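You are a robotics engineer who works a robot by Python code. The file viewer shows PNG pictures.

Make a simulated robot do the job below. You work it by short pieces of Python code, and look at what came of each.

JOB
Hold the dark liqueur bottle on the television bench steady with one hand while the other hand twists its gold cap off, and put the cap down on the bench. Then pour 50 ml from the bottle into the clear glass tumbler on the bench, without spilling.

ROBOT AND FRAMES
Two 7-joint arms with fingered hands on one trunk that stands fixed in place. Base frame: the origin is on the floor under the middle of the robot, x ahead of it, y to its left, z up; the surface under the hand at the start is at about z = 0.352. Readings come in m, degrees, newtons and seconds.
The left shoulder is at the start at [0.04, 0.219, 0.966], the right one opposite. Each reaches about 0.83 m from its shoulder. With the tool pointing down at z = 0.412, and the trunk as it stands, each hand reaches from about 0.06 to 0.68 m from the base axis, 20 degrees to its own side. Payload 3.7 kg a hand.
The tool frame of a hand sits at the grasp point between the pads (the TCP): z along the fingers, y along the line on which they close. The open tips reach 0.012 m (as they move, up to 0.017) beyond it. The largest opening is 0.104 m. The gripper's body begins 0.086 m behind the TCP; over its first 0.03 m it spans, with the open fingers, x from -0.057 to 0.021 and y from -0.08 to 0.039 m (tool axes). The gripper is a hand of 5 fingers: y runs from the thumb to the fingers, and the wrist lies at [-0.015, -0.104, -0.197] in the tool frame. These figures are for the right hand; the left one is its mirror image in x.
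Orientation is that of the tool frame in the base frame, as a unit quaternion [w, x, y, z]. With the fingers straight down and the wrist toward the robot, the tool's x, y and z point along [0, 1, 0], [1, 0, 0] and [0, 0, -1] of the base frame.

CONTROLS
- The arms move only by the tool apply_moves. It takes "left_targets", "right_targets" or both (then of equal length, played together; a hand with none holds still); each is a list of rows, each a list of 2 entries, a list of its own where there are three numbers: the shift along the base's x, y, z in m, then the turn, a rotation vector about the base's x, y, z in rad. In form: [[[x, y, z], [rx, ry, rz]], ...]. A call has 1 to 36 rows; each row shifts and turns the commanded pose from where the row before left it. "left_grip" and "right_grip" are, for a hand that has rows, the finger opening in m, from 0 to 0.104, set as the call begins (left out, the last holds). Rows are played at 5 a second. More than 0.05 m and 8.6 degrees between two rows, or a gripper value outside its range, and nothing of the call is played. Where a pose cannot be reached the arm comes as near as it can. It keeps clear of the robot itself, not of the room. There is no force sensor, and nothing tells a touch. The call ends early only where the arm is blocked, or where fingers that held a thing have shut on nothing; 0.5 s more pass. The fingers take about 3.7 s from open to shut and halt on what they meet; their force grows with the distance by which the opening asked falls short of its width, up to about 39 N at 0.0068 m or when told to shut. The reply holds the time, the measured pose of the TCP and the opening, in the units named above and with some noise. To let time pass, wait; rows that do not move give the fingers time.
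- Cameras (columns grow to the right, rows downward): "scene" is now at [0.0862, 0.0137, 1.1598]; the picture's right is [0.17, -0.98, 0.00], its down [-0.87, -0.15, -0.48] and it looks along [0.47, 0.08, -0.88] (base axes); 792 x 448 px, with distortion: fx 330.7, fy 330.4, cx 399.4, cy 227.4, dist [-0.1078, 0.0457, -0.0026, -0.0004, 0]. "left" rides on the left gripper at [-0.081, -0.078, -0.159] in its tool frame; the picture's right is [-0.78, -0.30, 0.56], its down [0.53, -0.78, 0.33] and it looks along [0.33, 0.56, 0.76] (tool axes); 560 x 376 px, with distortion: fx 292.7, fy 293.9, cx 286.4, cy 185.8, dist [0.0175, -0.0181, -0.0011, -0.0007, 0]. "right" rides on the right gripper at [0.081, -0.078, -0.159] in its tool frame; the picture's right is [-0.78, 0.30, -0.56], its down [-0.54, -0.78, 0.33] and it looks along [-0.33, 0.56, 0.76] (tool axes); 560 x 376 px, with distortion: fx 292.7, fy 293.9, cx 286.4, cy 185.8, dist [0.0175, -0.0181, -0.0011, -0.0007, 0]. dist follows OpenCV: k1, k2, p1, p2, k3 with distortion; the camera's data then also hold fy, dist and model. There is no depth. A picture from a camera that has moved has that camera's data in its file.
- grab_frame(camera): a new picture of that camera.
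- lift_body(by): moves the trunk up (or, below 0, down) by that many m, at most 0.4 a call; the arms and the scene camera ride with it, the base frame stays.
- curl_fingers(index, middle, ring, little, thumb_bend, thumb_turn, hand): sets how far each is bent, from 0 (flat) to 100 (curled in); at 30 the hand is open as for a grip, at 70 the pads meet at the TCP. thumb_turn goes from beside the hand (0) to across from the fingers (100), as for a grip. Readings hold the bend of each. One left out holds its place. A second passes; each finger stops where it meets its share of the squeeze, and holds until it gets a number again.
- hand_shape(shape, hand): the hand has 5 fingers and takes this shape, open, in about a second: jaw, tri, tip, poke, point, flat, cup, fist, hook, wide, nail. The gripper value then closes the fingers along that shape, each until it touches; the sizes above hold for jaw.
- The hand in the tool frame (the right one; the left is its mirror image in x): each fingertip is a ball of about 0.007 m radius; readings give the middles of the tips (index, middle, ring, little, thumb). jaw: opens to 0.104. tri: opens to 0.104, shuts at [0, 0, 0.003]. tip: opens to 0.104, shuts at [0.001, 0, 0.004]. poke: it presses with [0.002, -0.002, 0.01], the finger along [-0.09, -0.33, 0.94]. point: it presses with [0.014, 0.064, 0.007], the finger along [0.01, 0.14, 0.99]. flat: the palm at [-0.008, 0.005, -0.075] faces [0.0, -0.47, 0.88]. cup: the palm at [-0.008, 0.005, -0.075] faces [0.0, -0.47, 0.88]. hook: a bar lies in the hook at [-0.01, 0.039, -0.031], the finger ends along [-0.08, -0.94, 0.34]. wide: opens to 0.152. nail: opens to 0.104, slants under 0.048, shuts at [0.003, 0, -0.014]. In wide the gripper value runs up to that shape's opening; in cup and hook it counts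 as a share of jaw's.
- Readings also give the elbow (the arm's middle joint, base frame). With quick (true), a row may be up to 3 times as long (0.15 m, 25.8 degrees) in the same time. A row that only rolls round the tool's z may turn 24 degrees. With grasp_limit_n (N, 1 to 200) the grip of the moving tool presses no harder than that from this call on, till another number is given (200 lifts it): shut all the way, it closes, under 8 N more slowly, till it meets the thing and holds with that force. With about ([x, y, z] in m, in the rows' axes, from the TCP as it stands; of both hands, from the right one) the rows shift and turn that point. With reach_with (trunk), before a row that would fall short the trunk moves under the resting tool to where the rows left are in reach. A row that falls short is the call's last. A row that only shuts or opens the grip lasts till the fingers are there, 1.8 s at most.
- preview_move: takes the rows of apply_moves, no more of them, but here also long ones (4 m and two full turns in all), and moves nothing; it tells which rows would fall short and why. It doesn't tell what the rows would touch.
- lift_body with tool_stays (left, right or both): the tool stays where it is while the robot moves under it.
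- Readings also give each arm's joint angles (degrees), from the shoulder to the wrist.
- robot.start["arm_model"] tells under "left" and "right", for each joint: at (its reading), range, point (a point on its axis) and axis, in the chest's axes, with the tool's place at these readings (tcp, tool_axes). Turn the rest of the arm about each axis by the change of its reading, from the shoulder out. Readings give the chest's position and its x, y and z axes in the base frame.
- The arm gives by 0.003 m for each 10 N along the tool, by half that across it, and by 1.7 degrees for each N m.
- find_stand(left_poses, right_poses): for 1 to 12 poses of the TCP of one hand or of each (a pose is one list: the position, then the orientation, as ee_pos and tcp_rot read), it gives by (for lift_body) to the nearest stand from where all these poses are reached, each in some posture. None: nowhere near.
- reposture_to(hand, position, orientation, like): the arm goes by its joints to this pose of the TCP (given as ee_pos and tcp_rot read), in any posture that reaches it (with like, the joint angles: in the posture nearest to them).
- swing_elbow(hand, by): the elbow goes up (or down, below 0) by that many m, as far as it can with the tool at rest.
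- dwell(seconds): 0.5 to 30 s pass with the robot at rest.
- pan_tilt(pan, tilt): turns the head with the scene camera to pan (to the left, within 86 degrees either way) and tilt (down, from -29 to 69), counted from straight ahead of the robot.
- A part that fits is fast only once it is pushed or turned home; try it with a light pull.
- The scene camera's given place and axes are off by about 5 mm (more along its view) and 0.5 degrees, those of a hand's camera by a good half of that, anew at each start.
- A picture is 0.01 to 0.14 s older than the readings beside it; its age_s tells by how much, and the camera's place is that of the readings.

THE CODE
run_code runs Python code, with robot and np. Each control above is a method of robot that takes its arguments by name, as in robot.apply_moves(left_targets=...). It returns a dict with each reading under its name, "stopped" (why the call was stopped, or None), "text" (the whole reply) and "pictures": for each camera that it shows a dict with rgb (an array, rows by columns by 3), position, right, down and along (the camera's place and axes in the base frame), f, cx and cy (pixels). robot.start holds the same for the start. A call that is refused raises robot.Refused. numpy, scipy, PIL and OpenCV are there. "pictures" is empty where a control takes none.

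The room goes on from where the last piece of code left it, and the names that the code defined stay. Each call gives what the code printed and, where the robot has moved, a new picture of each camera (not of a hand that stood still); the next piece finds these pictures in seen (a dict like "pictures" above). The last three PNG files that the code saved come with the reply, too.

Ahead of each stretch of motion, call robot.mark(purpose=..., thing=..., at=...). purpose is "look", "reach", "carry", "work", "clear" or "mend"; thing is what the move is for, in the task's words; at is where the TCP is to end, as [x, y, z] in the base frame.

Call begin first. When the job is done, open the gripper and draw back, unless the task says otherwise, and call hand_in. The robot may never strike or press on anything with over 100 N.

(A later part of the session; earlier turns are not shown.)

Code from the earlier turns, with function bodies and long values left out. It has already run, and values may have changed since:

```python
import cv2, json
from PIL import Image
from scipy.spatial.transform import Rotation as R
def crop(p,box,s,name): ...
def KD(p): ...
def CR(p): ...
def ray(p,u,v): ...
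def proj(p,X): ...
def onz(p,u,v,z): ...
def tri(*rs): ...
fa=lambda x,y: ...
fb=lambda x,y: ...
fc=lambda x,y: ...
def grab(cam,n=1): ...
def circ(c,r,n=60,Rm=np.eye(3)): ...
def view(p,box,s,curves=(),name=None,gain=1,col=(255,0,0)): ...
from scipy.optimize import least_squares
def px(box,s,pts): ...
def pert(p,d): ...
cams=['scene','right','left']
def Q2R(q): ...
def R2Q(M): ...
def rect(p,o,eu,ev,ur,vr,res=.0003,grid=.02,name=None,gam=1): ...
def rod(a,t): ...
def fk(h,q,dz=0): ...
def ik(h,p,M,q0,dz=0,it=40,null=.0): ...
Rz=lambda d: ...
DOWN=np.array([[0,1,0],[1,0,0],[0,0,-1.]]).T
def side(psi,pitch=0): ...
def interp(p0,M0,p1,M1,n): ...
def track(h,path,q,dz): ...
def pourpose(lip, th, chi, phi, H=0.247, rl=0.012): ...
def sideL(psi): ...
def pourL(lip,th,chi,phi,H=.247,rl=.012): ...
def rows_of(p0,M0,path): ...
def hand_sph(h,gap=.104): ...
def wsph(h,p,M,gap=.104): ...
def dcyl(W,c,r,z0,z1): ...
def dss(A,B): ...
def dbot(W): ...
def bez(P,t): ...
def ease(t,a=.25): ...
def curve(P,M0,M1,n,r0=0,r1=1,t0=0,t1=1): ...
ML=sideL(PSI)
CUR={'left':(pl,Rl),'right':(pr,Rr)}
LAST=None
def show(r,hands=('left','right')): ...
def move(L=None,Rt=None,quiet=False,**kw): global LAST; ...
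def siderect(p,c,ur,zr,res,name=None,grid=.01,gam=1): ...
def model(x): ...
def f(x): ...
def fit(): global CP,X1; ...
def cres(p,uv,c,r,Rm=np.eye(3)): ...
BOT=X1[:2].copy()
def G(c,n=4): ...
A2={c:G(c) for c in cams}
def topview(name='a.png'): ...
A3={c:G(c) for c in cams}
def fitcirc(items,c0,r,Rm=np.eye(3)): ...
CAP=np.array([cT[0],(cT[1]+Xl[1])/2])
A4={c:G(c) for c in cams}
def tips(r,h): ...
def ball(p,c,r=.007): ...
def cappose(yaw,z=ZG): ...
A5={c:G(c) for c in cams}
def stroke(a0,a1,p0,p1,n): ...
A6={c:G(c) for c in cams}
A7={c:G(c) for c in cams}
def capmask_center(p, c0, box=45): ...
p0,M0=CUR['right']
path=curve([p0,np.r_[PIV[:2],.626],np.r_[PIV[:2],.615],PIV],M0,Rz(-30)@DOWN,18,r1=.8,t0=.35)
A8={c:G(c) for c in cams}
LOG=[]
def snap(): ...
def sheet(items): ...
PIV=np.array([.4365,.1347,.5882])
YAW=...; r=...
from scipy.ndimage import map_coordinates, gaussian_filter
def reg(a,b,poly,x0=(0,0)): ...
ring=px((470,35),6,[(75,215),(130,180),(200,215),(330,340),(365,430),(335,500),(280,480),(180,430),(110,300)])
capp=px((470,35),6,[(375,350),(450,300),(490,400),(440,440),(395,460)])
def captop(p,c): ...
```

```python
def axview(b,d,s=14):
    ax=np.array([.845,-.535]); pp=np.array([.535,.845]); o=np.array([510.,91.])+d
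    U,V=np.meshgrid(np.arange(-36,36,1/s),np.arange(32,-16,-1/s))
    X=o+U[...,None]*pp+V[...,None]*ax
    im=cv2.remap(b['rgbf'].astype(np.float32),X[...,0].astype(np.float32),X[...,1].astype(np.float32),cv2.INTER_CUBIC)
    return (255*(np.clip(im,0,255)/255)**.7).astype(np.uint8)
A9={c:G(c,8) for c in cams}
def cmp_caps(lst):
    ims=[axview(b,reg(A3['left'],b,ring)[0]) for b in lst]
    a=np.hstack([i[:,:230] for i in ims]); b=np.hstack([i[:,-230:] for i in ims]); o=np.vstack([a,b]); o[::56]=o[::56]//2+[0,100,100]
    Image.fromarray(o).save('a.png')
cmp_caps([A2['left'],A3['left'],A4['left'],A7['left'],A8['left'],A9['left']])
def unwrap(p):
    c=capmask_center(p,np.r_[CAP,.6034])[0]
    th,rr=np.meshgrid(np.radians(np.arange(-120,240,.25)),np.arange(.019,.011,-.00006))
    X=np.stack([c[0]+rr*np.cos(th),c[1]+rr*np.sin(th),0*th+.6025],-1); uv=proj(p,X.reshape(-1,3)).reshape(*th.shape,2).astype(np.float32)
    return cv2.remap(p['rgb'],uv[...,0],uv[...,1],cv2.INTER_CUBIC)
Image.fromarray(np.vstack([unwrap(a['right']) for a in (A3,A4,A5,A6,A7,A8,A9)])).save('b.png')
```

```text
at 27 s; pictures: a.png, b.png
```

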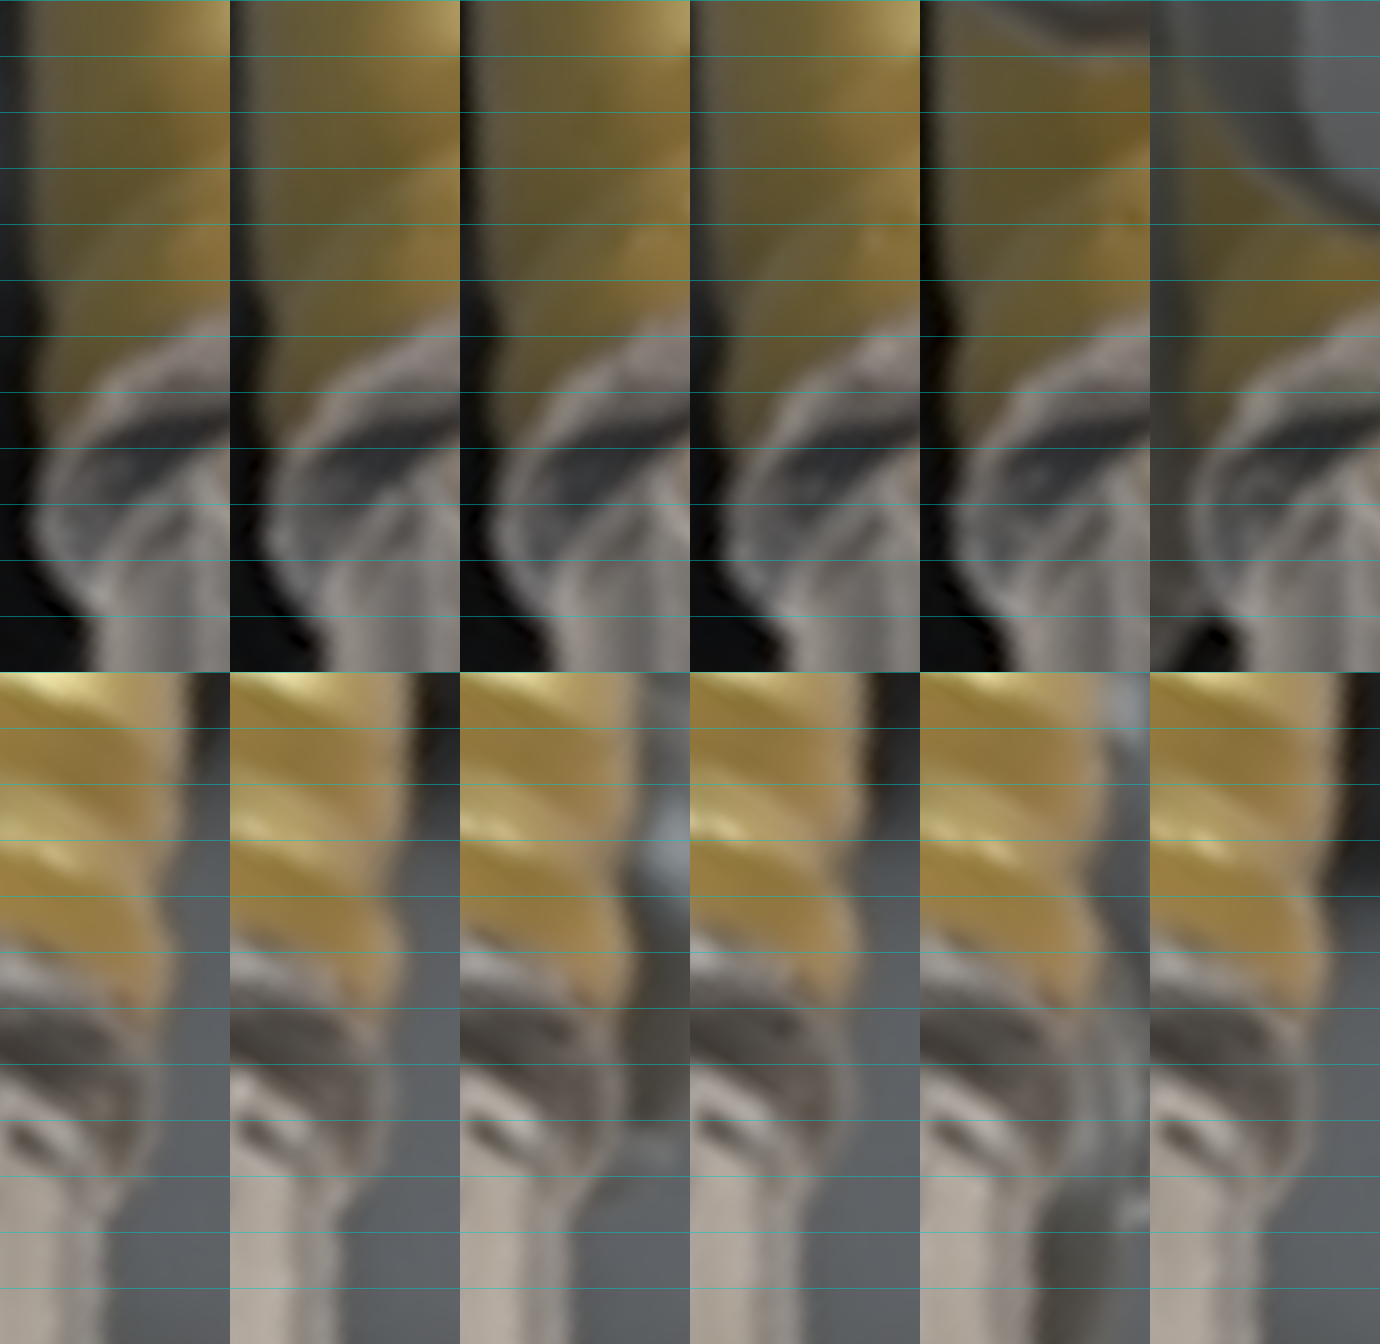

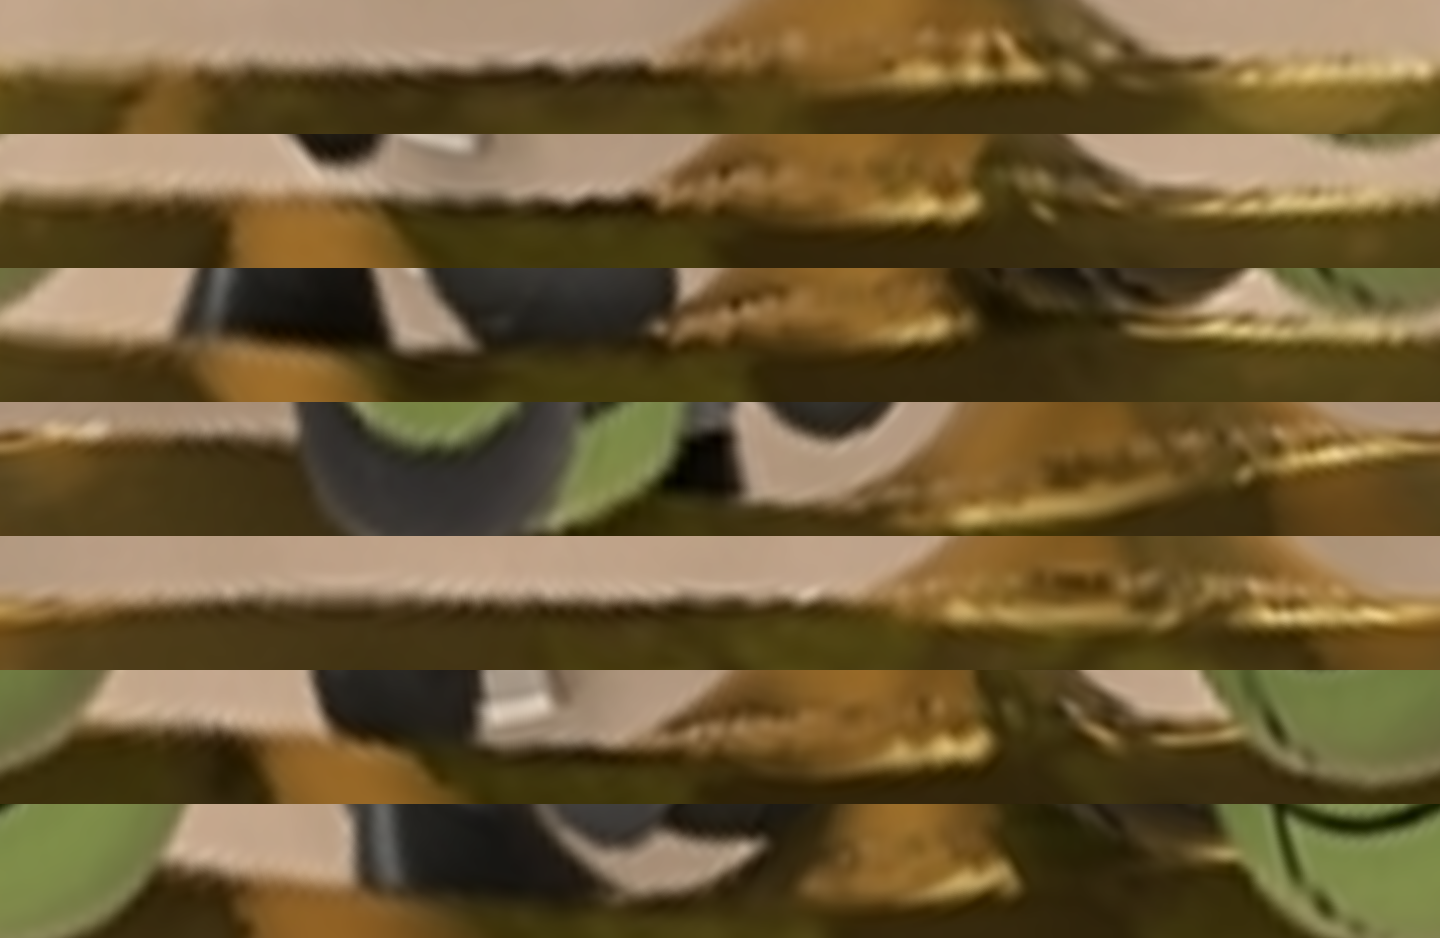

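```python
print('cap now',capmask_center(A9['right'],np.r_[CAP,.6034]))
PIV=np.array([.4362,.1322,.5905])
robot.mark(purpose='mend',thing='gold cap',at=[float(v) for v in PIV])
p0,M0=CUR['right']
LOG=[]
move(None,[(p0,M0),(p0,M0)]+interp(p0,M0,PIV,Rz(-28)@DOWN,3),right_grip=.04,quiet=True); YAW=-28; snap()
print('cap',capmask_center(LOG[-1][0],np.r_[CAP,.6034]))
robot.mark(purpose='work',thing='gold cap',at=[float(v) for v in PIV])
move(None,[CUR['right']],right_grip=.02,quiet=True); snap()
r=move(None,[(PIV,Rz(YAW+3.5*i)@DOWN) for i in (1,2,3,4)],quiet=True); YAW+=14; snap()
sheet(LOG)
```

```text
cap now (array([0.4382, 0.1309]), 2042.5)
t 28.6 R [0.4368 0.1321 0.5911] yaw -28.4 gap 0.0402 [[8.9, 26.9, 3.4], [-8.1, 27.1, 4.1], [0.1, -28.2, 2.9]] L [0.4429 0.1252 0.438 ]
cap (array([0.4342, 0.1334]), 2322.5)
t 29.9 R [0.4346 0.1318 0.591 ] yaw -28.2 gap 0.0203 [[9.4, 18.8, 4.3], [-9.9, 19.7, 3.0], [-0.6, -18.0, 2.0]] L [0.4432 0.1246 0.438 ]
t 31.2 R [0.4339 0.1323 0.5908] yaw -14.3 gap 0.0214 [[9.4, 18.8, 4.3], [-8.4, 17.7, 3.3], [3.8, -19.3, 3.4]] L [0.4429 0.125  0.4379]
at 31 s; pictures: scene, right, a.png, b.png
```

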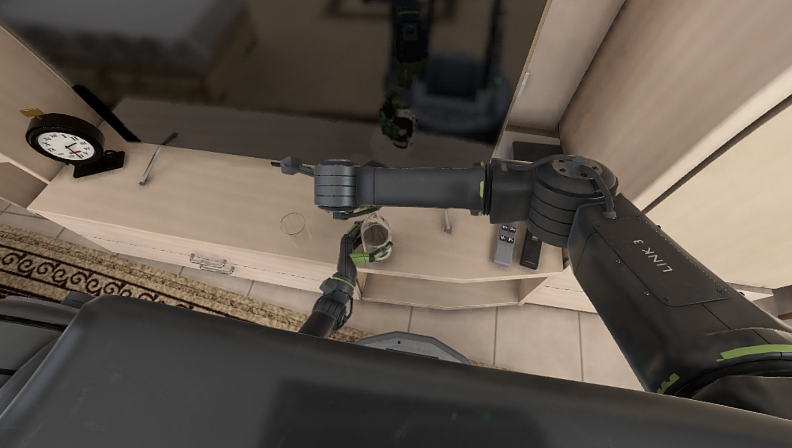

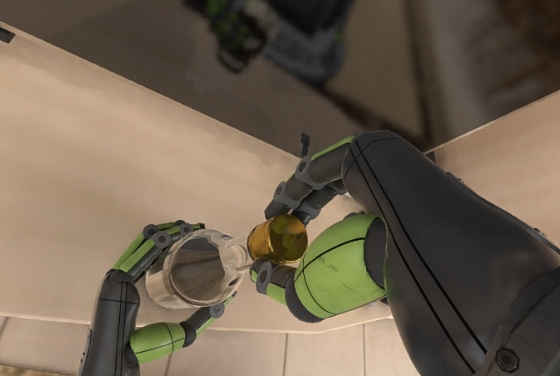

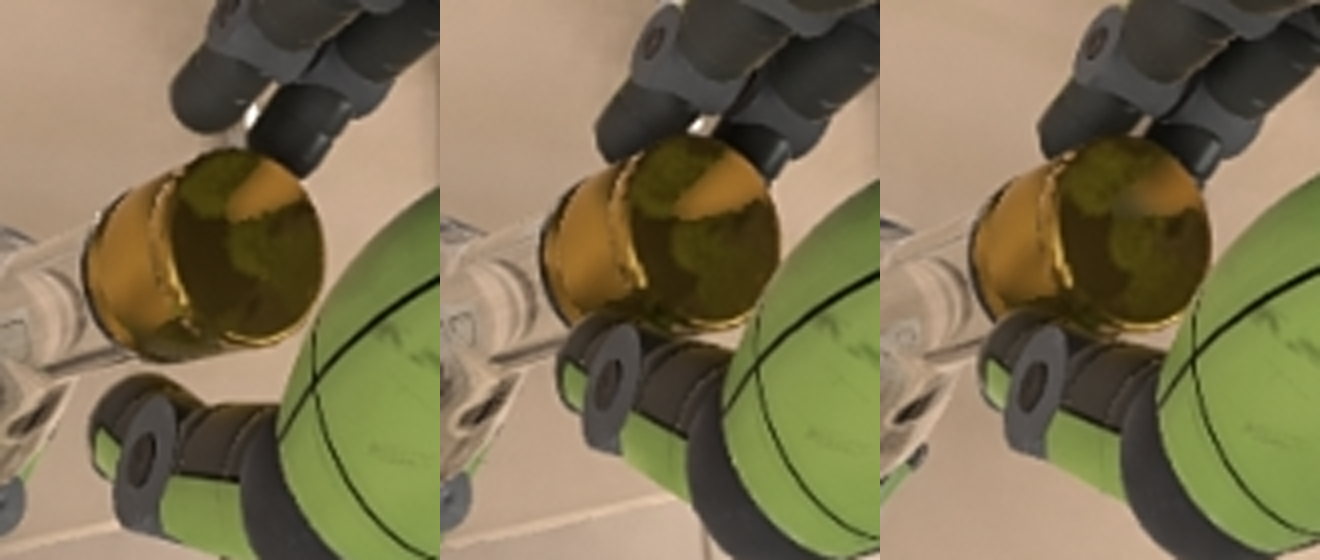

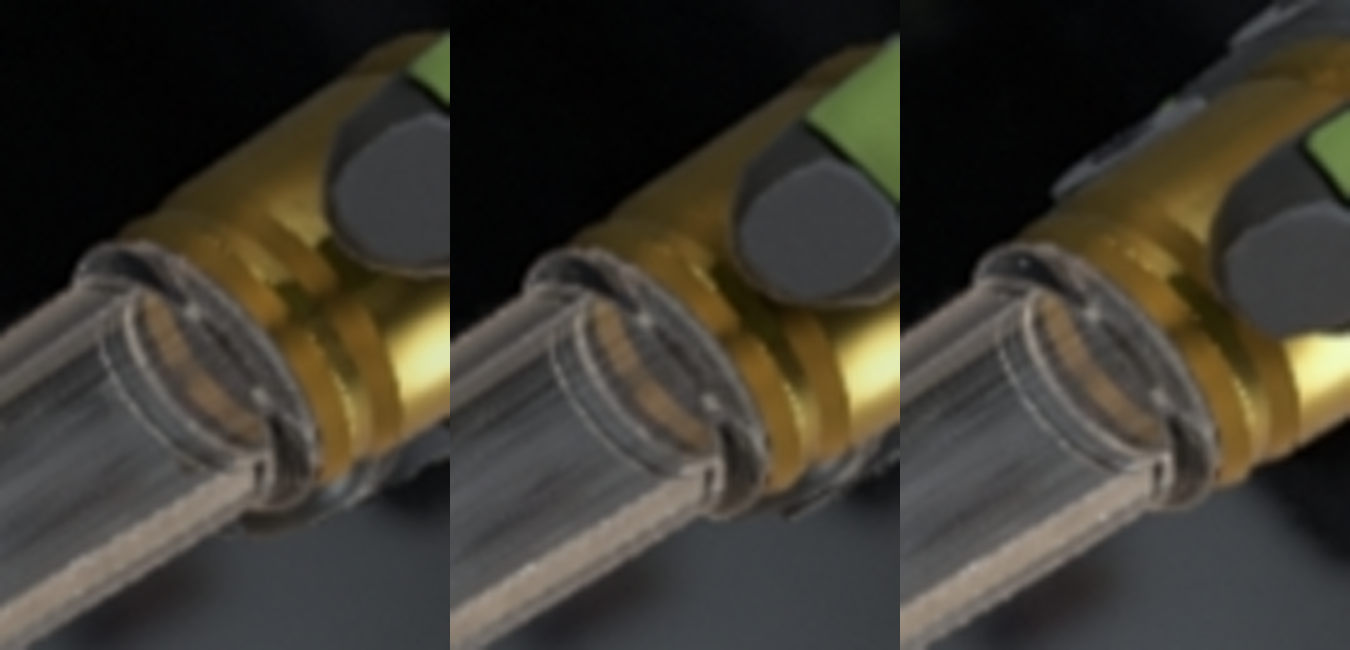

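```python
for k in range(2):
    r=move(None,[(PIV,Rz(YAW+4*i)@DOWN) for i in (1,2,3,4)],quiet=True); YAW+=16; snap()
    if r['stopped'] or abs(r['right_fingertips'][4][0])>.0065 or r['right_finger_gap']<.016: break
sheet(LOG[-3:])
```

```text
t 32.5 R [0.4346 0.1317 0.5907] yaw 1.0 gap 0.0223 [[7.7, 19.7, 3.8], [-8.7, 17.1, 3.4], [4.1, -20.1, 3.7]] L [0.4433 0.1253 0.4378]
t 33.8 R [0.4355 0.1297 0.5929] yaw 18.0 gap 0.0191 [[9.1, 17.3, 3.6], [-8.3, 14.5, 2.9], [-5.2, -15.9, 2.3]] L [0.4434 0.1247 0.4403]
at 34 s; pictures: scene, right, a.png, b.png
```

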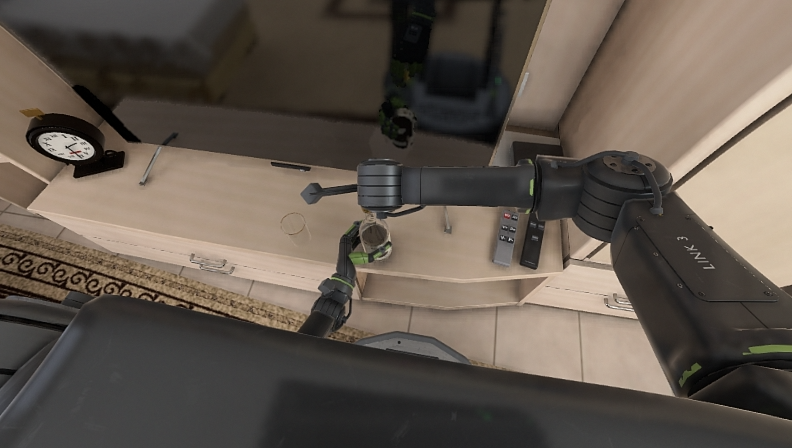

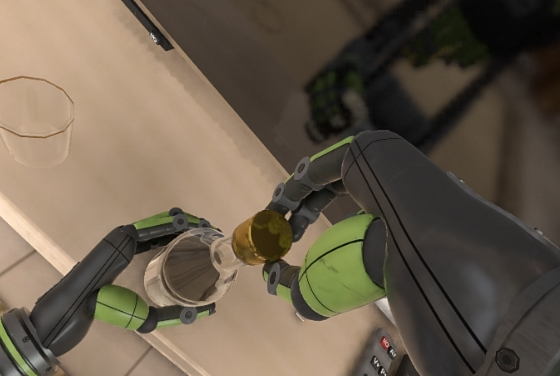

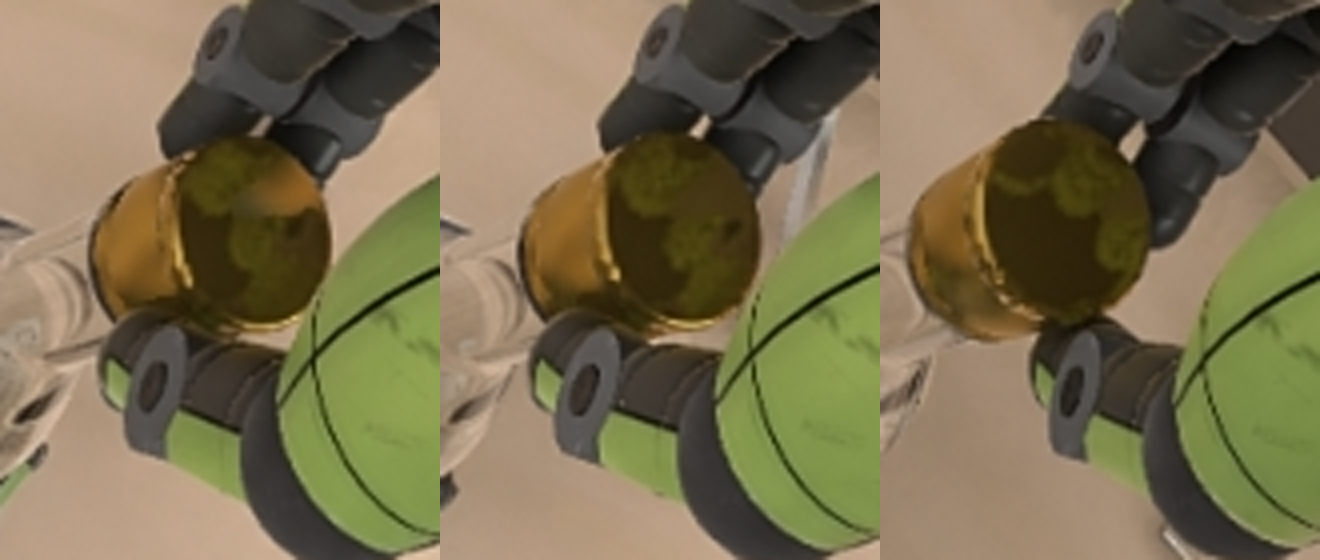

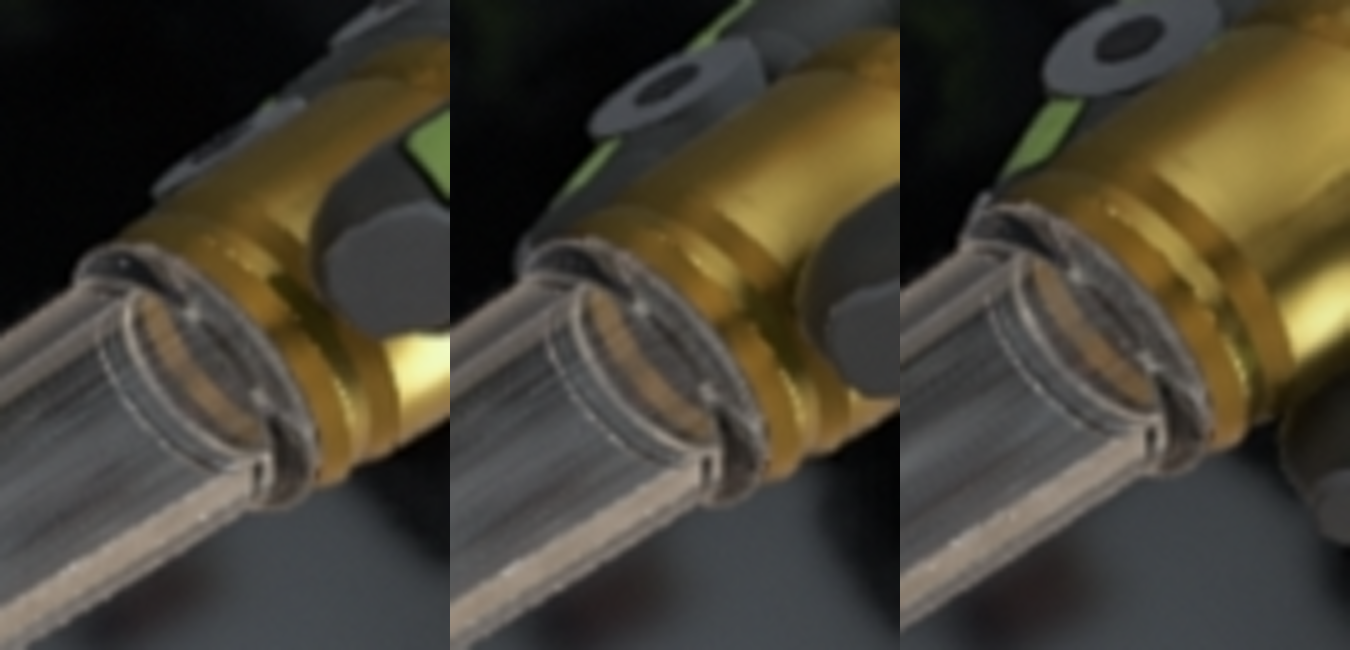

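```python
for a,b,r in LOG: print(r['t'],r['right_joint angles'],r['right_elbow'],r['chest position'],np.array(r['chest axes'])[2],r['left_joint angles'],r['left_tcp_rot'])
print(LAST['text'])
A10={c:G(c,8) for c in cams}
cmp_caps([A3['left'],A7['left'],LOG[0][1],LOG[2][1],LOG[3][1],A10['left']])
print(capmask_center(A10['right'],np.r_[CAP,.6055]))
Image.fromarray(np.hstack([siderect(a,BOT,(-.055,.055),(-.04,.27),.0003) for a in (A7['left'],LOG[3][1],A10['left'])])).save('b.png')
```

```text
28.6 [65.3, -14.4, -98.0, 71.5, -145.1, 98.8, -62.4] [0.3142, -0.1204, 0.8374] [0.0008, 0.0008, 0.9688] [0.0008 0.0013 1.    ] [-1.8, -2.7, 2.0, 44.6, 162.2, -48.4, -81.7] [0.646, 0.296, 0.645, -0.281]
29.9 [65.3, -14.6, -98.0, 71.3, -145.0, 98.8, -62.5] [0.3129, -0.1193, 0.835] [0.0008, 0.0008, 0.9688] [0.0007 0.0013 1.    ] [-1.8, -2.8, 2.0, 44.9, 162.2, -48.1, -81.8] [0.646, 0.295, 0.646, -0.282]
31.2 [66.2, -9.6, -99.1, 78.9, -147.3, 92.5, -71.5] [0.3238, -0.1504, 0.8383] [0.0, 0.0016, 0.9689] [0.0007 0.0011 1.    ] [-2.0, -2.8, 2.0, 45.1, 162.2, -48.0, -81.8] [0.646, 0.294, 0.646, -0.281]
32.5 [65.4, -4.1, -97.8, 85.1, -151.2, 84.8, -84.3] [0.3258, -0.1774, 0.8302] [0.0001, 0.0014, 0.9688] [0.0008 0.0009 1.    ] [-2.1, -3.1, 2.3, 45.3, 162.4, -47.7, -81.9] [0.646, 0.291, 0.648, -0.28]
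33.8 [68.3, 0.9, -100.2, 89.4, -149.4, 72.7, -96.4] [0.3311, -0.2045, 0.8438] [-0.0004, 0.0012, 0.9689] [0.0003 0.0007 1.    ] [-2.1, -2.6, 1.9, 45.1, 162.3, -48.5, -81.3] [0.648, 0.293, 0.643, -0.283]
t: 33.8
left_ee_pos: [0.4434, 0.1247, 0.4403]
left_tcp_rot: [0.648, 0.293, 0.643, -0.283]
left_finger_gap: 0.0482
left_shape: jaw
left_bend: [49.0, 49.0, 48.0, 47.0, 55.0, 100.0]
left_fingertips: [[-0.0066, 0.0352, 0.004], [0.0106, 0.0355, 0.0039], [0.028, 0.0373, 0.0], [0.0426, 0.0402, -0.0118], [0.0002, -0.0361, 0.0021]]
left_joint angles: [-2.1, -2.6, 1.9, 45.1, 162.3, -48.5, -81.3]
left_elbow: [0.0448, 0.2072, 0.6468]
right_ee_pos: [0.4355, 0.1297, 0.5929]
right_tcp_rot: [0.0, 0.588, 0.809, 0.0]
right_finger_gap: 0.0191
right_shape: tri
right_bend: [61.0, 66.0, 100.0, 100.0, 63.0, 100.0]
right_fingertips: [[0.0091, 0.0173, 0.0036], [-0.0083, 0.0145, 0.0029], [-0.0257, -0.0043, -0.0652], [-0.0368, -0.0058, -0.07], [-0.0052, -0.0159, 0.0023]]
right_joint angles: [68.3, 0.9, -100.2, 89.4, -149.4, 72.7, -96.4]
right_elbow: [0.3311, -0.2045, 0.8438]
right joints allow a turn about the tool's z of: [60.0, -50.0]
trunk travel left (down, up): [-0.202, 0.27]
chest position: [-0.0004, 0.0012, 0.9689]
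chest axes: [[1.0, 0.0001, -0.0003], [-0.0001, 1.0, -0.0007], [0.0003, 0.0007, 1.0]]
head pan, tilt: [10.0, 61.6]
(array([0.4298, 0.1401]), 2440.5)
at 34 s; pictures: a.png, b.png
```

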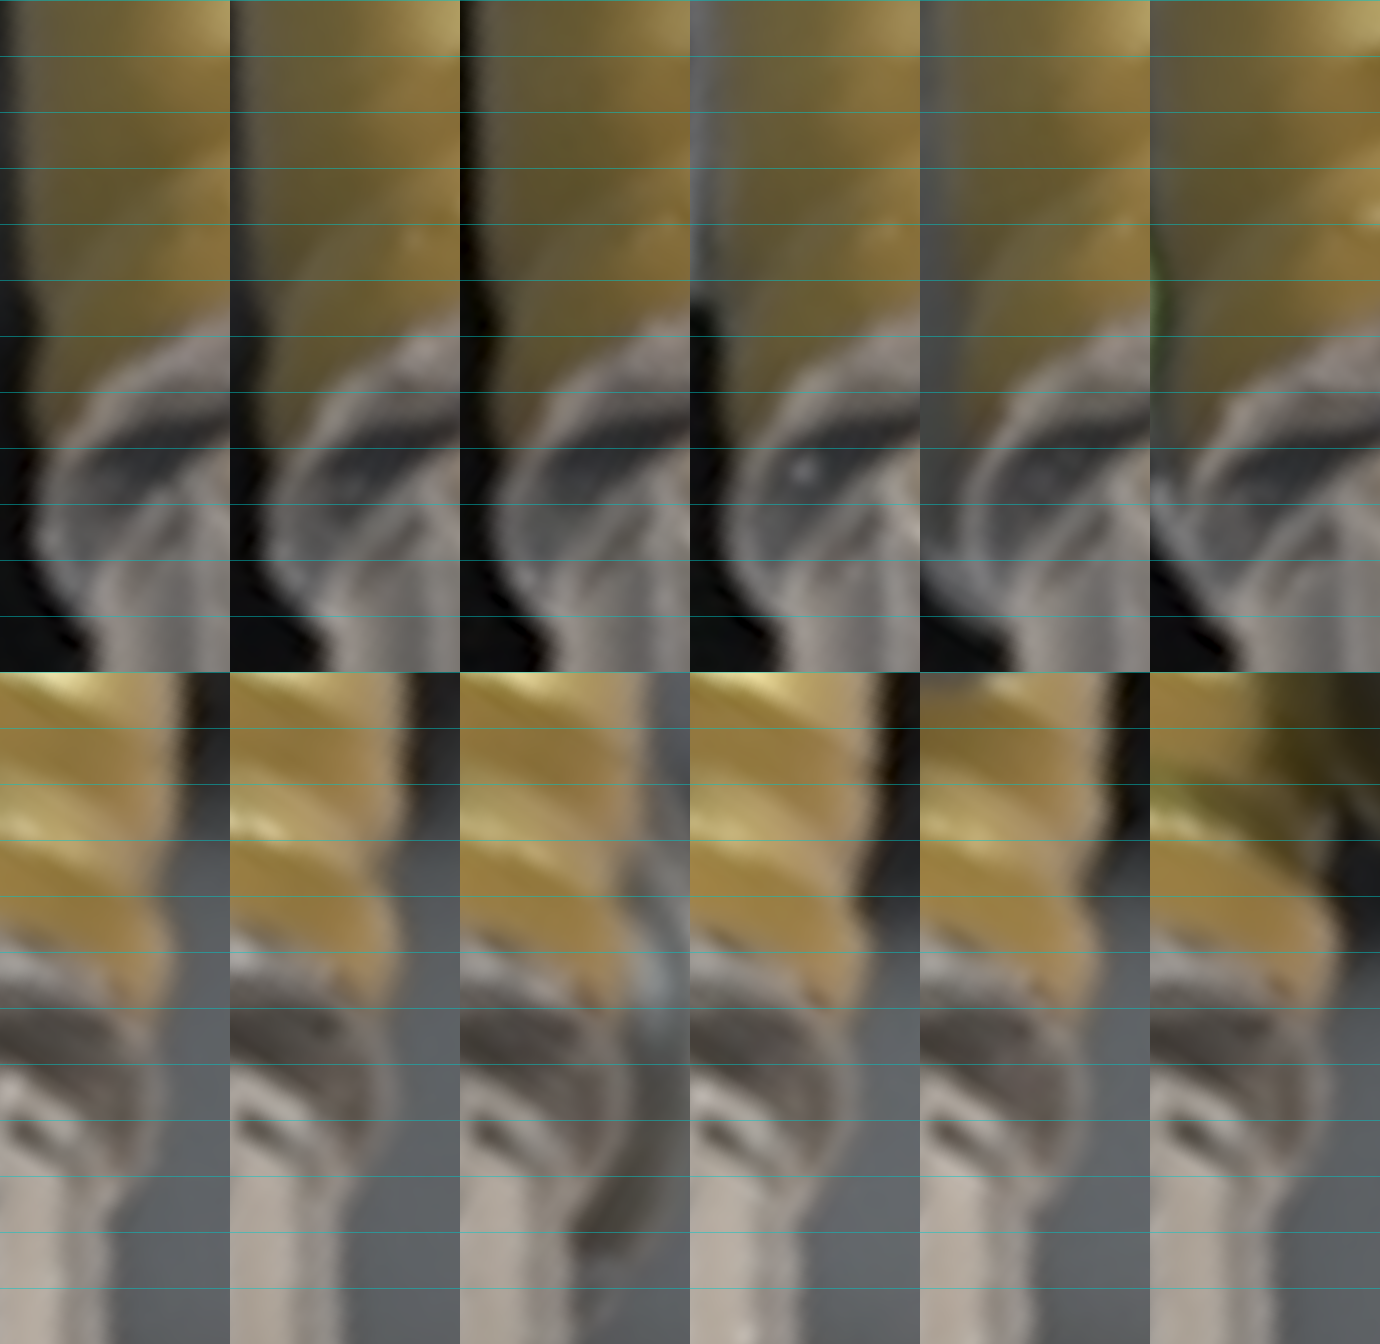

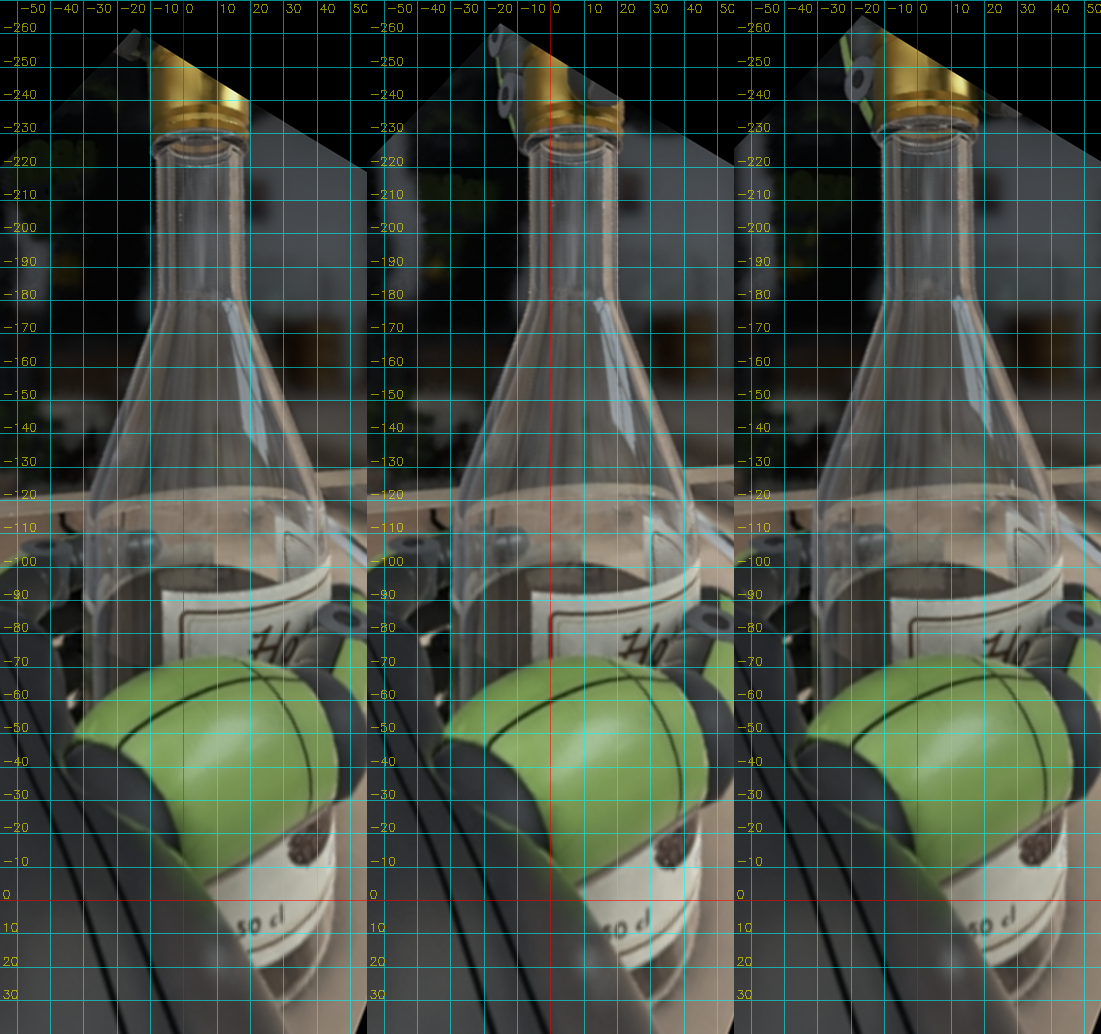

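```python
def ringfit(b):
    d,_=reg(A3['left'],b,ring)
    im=b['rgbf']; sat=(im[...,0]-im[...,2])/(im[...,0]+8)
    base=px((470,35),6,[(190,185),(235,225),(280,268),(320,315),(352,362),(370,410)])+d
    ax=np.array([.845,-.535]); pts=[]
    for q in base:
        ts=np.arange(-4,5,.1); v=map_coordinates(sat,[q[1]+ts*ax[1],q[0]+ts*ax[0]],order=1); i=np.nonzero(v<.4)[0]
        if len(i): pts.append(q+ax*ts[i[-1]])
    # centre from the registered ring picture
    o,dr=ray(b,*(np.array([508.,90.5])+d)); return o,dr,np.array(pts)
def unw(b):
    o,dr,pts=ringfit(b)
    s=least_squares(lambda x:np.r_[cres(b,pts,o+dr*x[0]+[0,0,x[1]],.015),(x[0]-.183)*1e3],[.183,0.],x_scale=.001)
    c=o+dr*s.x[0]+[0,0,s.x[1]]; a0=np.arctan2(-dr[1],-dr[0])
    th,zz=np.meshgrid(a0+np.radians(np.arange(-60,70,.8)),np.arange(.014,-.008,-.00003))
    X=np.stack([c[0]+.015*np.cos(th),c[1]+.015*np.sin(th),c[2]+zz],-1); uv=proj(b,X.reshape(-1,3)).reshape(*th.shape,2).astype(np.float32)
    im=cv2.remap(b['rgb'],uv[...,0],uv[...,1],cv2.INTER_CUBIC); return (255*(im/255.)**.75).astype(np.uint8)
def unws(lst,name='a.png'):
    o=np.hstack([unw(b) for b in lst])
    for k in range(0,22): o[int(k/.03),::3]=(0,255,255)
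    Image.fromarray(o).save(name)
unws([A2['left'],A3['left'],A7['left'],A8['left'],LOG[0][1],LOG[2][1],LOG[3][1],A10['left']])
```

```text
at 34 s; pictures: a.png
```

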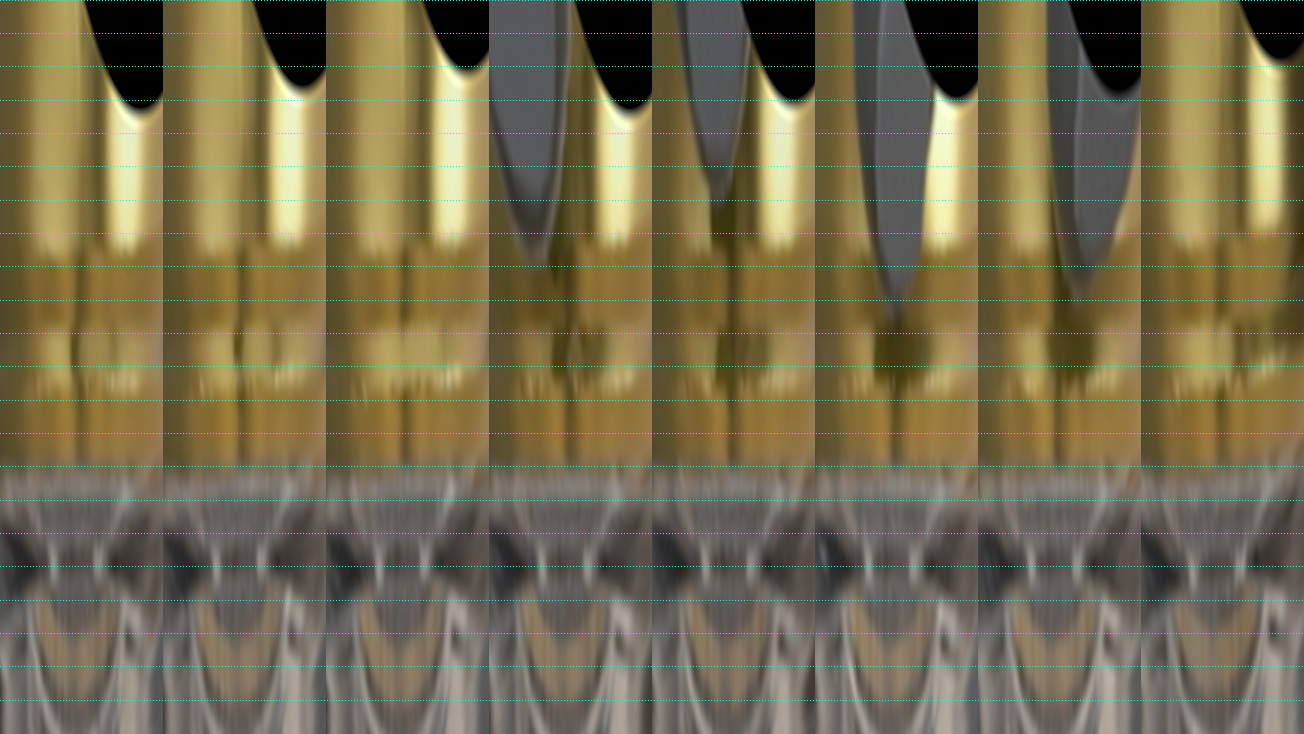

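```python
for a,b,r in LOG: print(r['t'],r['right_bend'],r['right_finger_gap'],(np.array(r['right_fingertips'])[[0,1,4]]*1000).round(1).tolist(),r['left_bend'],r['left_fingertips'][4])
def sideR(psi,beta):
    c,s_=np.cos(np.radians(beta)),np.sin(np.radians(beta)); h=np.array([np.cos(np.radians(psi)),np.sin(np.radians(psi)),0]); up=np.array([0,0,1.])
    z=c*h-s_*up; x=c*up+s_*h; return np.c_[x,np.cross(z,x),z]
pc=np.array([.435,.134,.591])
p0,M0=CUR['right']
for beta in (0,15,30,45):
  for ps0 in (60,):
    path=[(pc+[0,0,.03],M0)]+[(pc+[0,0,.03],sideR(108,b)) for b in np.linspace(90,beta,7)[1:]]
    n0=len(path)
    for nm,rng in (('down',np.arange(100,20,-10)),('up',np.arange(110,200,10))):
        pp=path+[(pc,sideR(a,beta)) for a in rng]
        print(beta,nm,'first row',n0+1,rng[0],robot.preview_move(right_targets=rows_of(p0,M0,pp))['text'].split('\n')[0][:200])
    Q,E=track('right',path,LAST['right_joint angles'],0); print(Q[-1].round(),E.max())
```

```text
28.6 [54.0, 54.0, 95.0, 96.0, 54.0, 100.0] 0.0402 [[8.9, 26.9, 3.4], [-8.1, 27.1, 4.1], [0.1, -28.2, 2.9]] [49.0, 49.0, 48.0, 44.0, 55.0, 100.0] [-0.0001, -0.0363, 0.0033]
29.9 [61.0, 62.0, 99.0, 100.0, 60.0, 100.0] 0.0203 [[9.4, 18.8, 4.3], [-9.9, 19.7, 3.0], [-0.6, -18.0, 2.0]] [49.0, 49.0, 48.0, 44.0, 55.0, 100.0] [-0.0001, -0.0363, 0.0033]
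31.2 [60.0, 62.0, 100.0, 100.0, 61.0, 100.0] 0.0214 [[9.4, 18.8, 4.3], [-8.4, 17.7, 3.3], [3.8, -19.3, 3.4]] [49.0, 49.0, 48.0, 44.0, 55.0, 100.0] [-0.0001, -0.0363, 0.0033]
32.5 [60.0, 63.0, 100.0, 100.0, 61.0, 100.0] 0.0223 [[7.7, 19.7, 3.8], [-8.7, 17.1, 3.4], [4.1, -20.1, 3.7]] [49.0, 49.0, 48.0, 44.0, 55.0, 100.0] [-0.0001, -0.0363, 0.0033]
33.8 [61.0, 66.0, 100.0, 100.0, 63.0, 100.0] 0.0191 [[9.1, 17.3, 3.6], [-8.3, 14.5, 2.9], [-5.2, -15.9, 2.3]] [49.0, 49.0, 48.0, 47.0, 55.0, 100.0] [0.0002, -0.0361, 0.0021]
0 down first row 8 100 right hand would fall short: row 15 (row 15: the arm would meet the robot's body; short by 0.0 m and 4.0 degrees; no clear posture reaches the last pose from here; it does with the tool turned by [0.0
0 up first row 8 110 right hand would fall short: row 11, 12, 13, 14, 15, 16 (row 11: the arm is stretched; short by 0.001 m and 7.0 degrees; no clear posture reaches the last pose from here; with reach_with the robot loo
[  56.   17. -109.   70. -122.  -36.  -85.] 3.737101486777222e-06
15 down first row 8 100 right hand would fall short: row 12, 13, 14, 15 (row 12: the arm would meet the robot's body; short by 0.0 m and 12.0 degrees; the last pose is in reach with the trunk moved by -0.1 m; with reach_with
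15 up first row 8 110 right hand would fall short: row 12, 13, 14, 15, 16 (row 12: the arm is stretched; short by 0.002 m and 6.0 degrees; no clear posture reaches the last pose from here; with reach_with the robot looks f
[  57.   22. -102.   81. -120.  -14.  -99.] 3.829315135259527e-06
30 down first row 8 100 right hand would fall short: row 11, 12, 13, 14, 15 (row 11: the arm would meet the robot's body; short by 0.0 m and 12.0 degrees; another posture of the arm reaches the last pose; with reach_with the
30 up first row 8 110 right hand would fall short: row 13, 14, 15, 16 (row 13: joint 5 at its end (1 is at the shoulder); short by 0.002 m and 5.0 degrees; no clear posture reaches the last pose from here; with reach_with 
[  50.   23.  -85.   90. -133.   13. -103.] 4.409689436904709e-06
45 down first row 8 100 right hand would fall short: row 9, 10, 11, 12, 13, 14, 15 (row 9: joint 5 at its end (1 is at the shoulder); short by 0.001 m and 5.0 degrees; another posture of the arm reaches the last pose; with r
45 up first row 8 110 right hand would fall short: row 14, 15, 16 (row 14: joint 3, 5 at its end (1 is at the shoulder); short by 0.001 m and 4.0 degrees; no clear posture reaches the last pose from here; with reach_with t
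[  55.   21.  -87.   95. -146.   31.  -93.] 2.786519200013545e-06
at 34 s; pictures: scene
```

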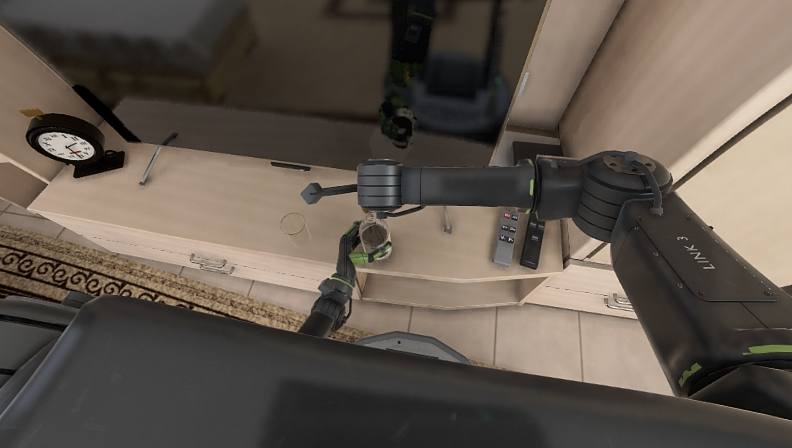

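```python
pc=np.array([.4345,.1335,.590])
p0,M0=CUR['right']
N=24; path=[(p0,M0)]*2
for t in np.linspace(0,1,N+1)[1:]:
    b=90*(1-ease(t/.68,.25)); ps=108-56*ease((t-.48)/.52,.35); M=sideR(ps,b)
    path.append((p0+(pc-p0)*ease(t/.4)-.022*np.sin(np.pi*ease(t,.15))*M[:,2],M))
rr=rows_of(p0,M0,path); print(np.linalg.norm(rr,axis=2).max(0))
print(robot.preview_move(right_targets=rr)['text'])
Q,E=track('right',path,LAST['right_joint angles'],0)
WL=wsph('left',np.array(LAST['left_ee_pos']),ML,.06)
for q,e,(p,M) in list(zip(Q,E,path))[::2]: print(q.round(),round(e,4),fk('right',q)[2][[3,5]].round(2).tolist(),round(dss(WL,wsph('right',p,M,.06)),3))
```

```text
[0.0033 0.1284]
every row is in reach
right fingertips at the last pose, as now bent (base frame): [[0.45, 0.125, 0.599], [0.446, 0.126, 0.581], [0.39, 0.084, 0.565], [0.385, 0.081, 0.553], [0.422, 0.144, 0.585]]
[  73.   -1. -105.   89. -146.   70.  -93.] 0.0 [[0.34, -0.2, 0.86], [0.34, 0.09, 0.79]] 0.122
[  77.   -1. -109.   89. -143.   67.  -88.] 0.0 [[0.35, -0.19, 0.88], [0.34, 0.08, 0.79]] 0.123
[  77.    3. -109.   92. -145.   60.  -85.] 0.0 [[0.35, -0.22, 0.88], [0.35, 0.06, 0.79]] 0.126
[  71.   12. -104.   95. -149.   49.  -84.] 0.0 [[0.34, -0.27, 0.86], [0.36, 0.01, 0.78]] 0.13
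[  61.   20.  -94.   95. -149.   36.  -89.] 0.0 [[0.31, -0.31, 0.81], [0.38, -0.03, 0.75]] 0.127
[  51.   24.  -85.   91. -139.   20. -102.] 0.0 [[0.27, -0.33, 0.78], [0.39, -0.07, 0.71]] 0.122
[  57.   24. -101.   83. -115.   -6. -109.] 0.0 [[0.29, -0.33, 0.8], [0.4, -0.09, 0.67]] 0.109
[  58.   20. -111.   74. -117.  -29.  -95.] 0.0 [[0.29, -0.31, 0.8], [0.4, -0.11, 0.61]] 0.096
[  47.   20. -103.   72. -113.  -34. -102.] 0.0 [[0.26, -0.31, 0.76], [0.36, -0.1, 0.58]] 0.09
[  32.   20.  -86.   78. -101.  -31. -128.] 0.0 [[0.2, -0.31, 0.71], [0.31, -0.07, 0.57]] 0.091
[  20.   15.  -75.   81.  -89.  -36. -152.] 0.0 [[0.15, -0.28, 0.67], [0.27, -0.03, 0.57]] 0.088
[  16.    8.  -73.   79.  -85.  -48. -162.] 0.0 [[0.13, -0.24, 0.66], [0.24, 0.01, 0.57]] 0.085
[  16.    4.  -75.   76.  -82.  -56. -164.] 0.0 [[0.13, -0.22, 0.66], [0.23, 0.04, 0.57]] 0.083
at 34 s; pictures: scene
```

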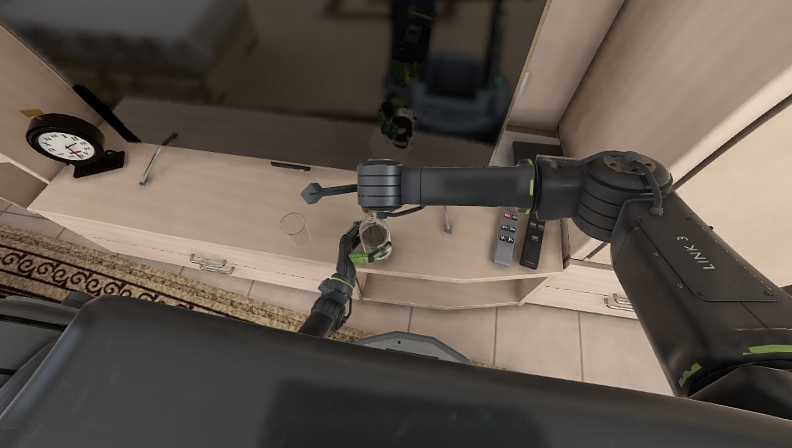

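```python
robot.mark(purpose='mend',thing='gold cap',at=[float(v) for v in pc])
r=move(None,path,right_grip=.056); print(r['right_fingertips'])
A11={c:G(c) for c in cams}
cc=capmask_center(A11['right'],np.r_[pc[:2],.6034])[0]; print(cc,capmask_center(A11['scene'],np.r_[pc[:2],.6034],15))
T=tips(LAST,'right')[[0,1,4]]
cvc=[circ(np.r_[pc[:2],.6034],.015),circ(np.r_[pc[:2],.578],.015)]
view(A11['right'],(215,170,335,330),6,cvc,name='a.png')
view(A11['scene'],(335,175,415,255),11,cvc+[ball(A11['scene'],t) for t in T],name='b.png')
siderect(A11['left'],pc[:2],(-.055,.055),(.06,.27),.00025,'c.png');
```

```text
t 41.0 stopped None chest [-0.0004, 0.0007, 0.9684]
left [0.4439 0.1239 0.4393] err mm [-1.7 -4.7  1.3] deg [ 1.04 -0.46 -0.06] gap 0.0482 q [-1.9, -2.8, 2.0, 44.9, 162.2, -48.2, -81.6]
right [0.434  0.1329 0.5898] err mm [-0.5 -0.6 -0.2] deg [-0.04  0.07  0.37] gap 0.0556 q [-0.5, -4.6, -49.6, 75.3, -109.1, -36.6, -160.6]
[[0.0086, 0.0348, 0.0035], [-0.0082, 0.035, 0.0045], [-0.0245, -0.0077, -0.0554], [-0.0362, -0.0079, -0.0622], [-0.0004, -0.0361, 0.0025]]
[0.4333 0.1337] (array([0.4329, 0.1335]), 186.0)
at 41 s; pictures: scene, right, a.png, b.png, c.png
```

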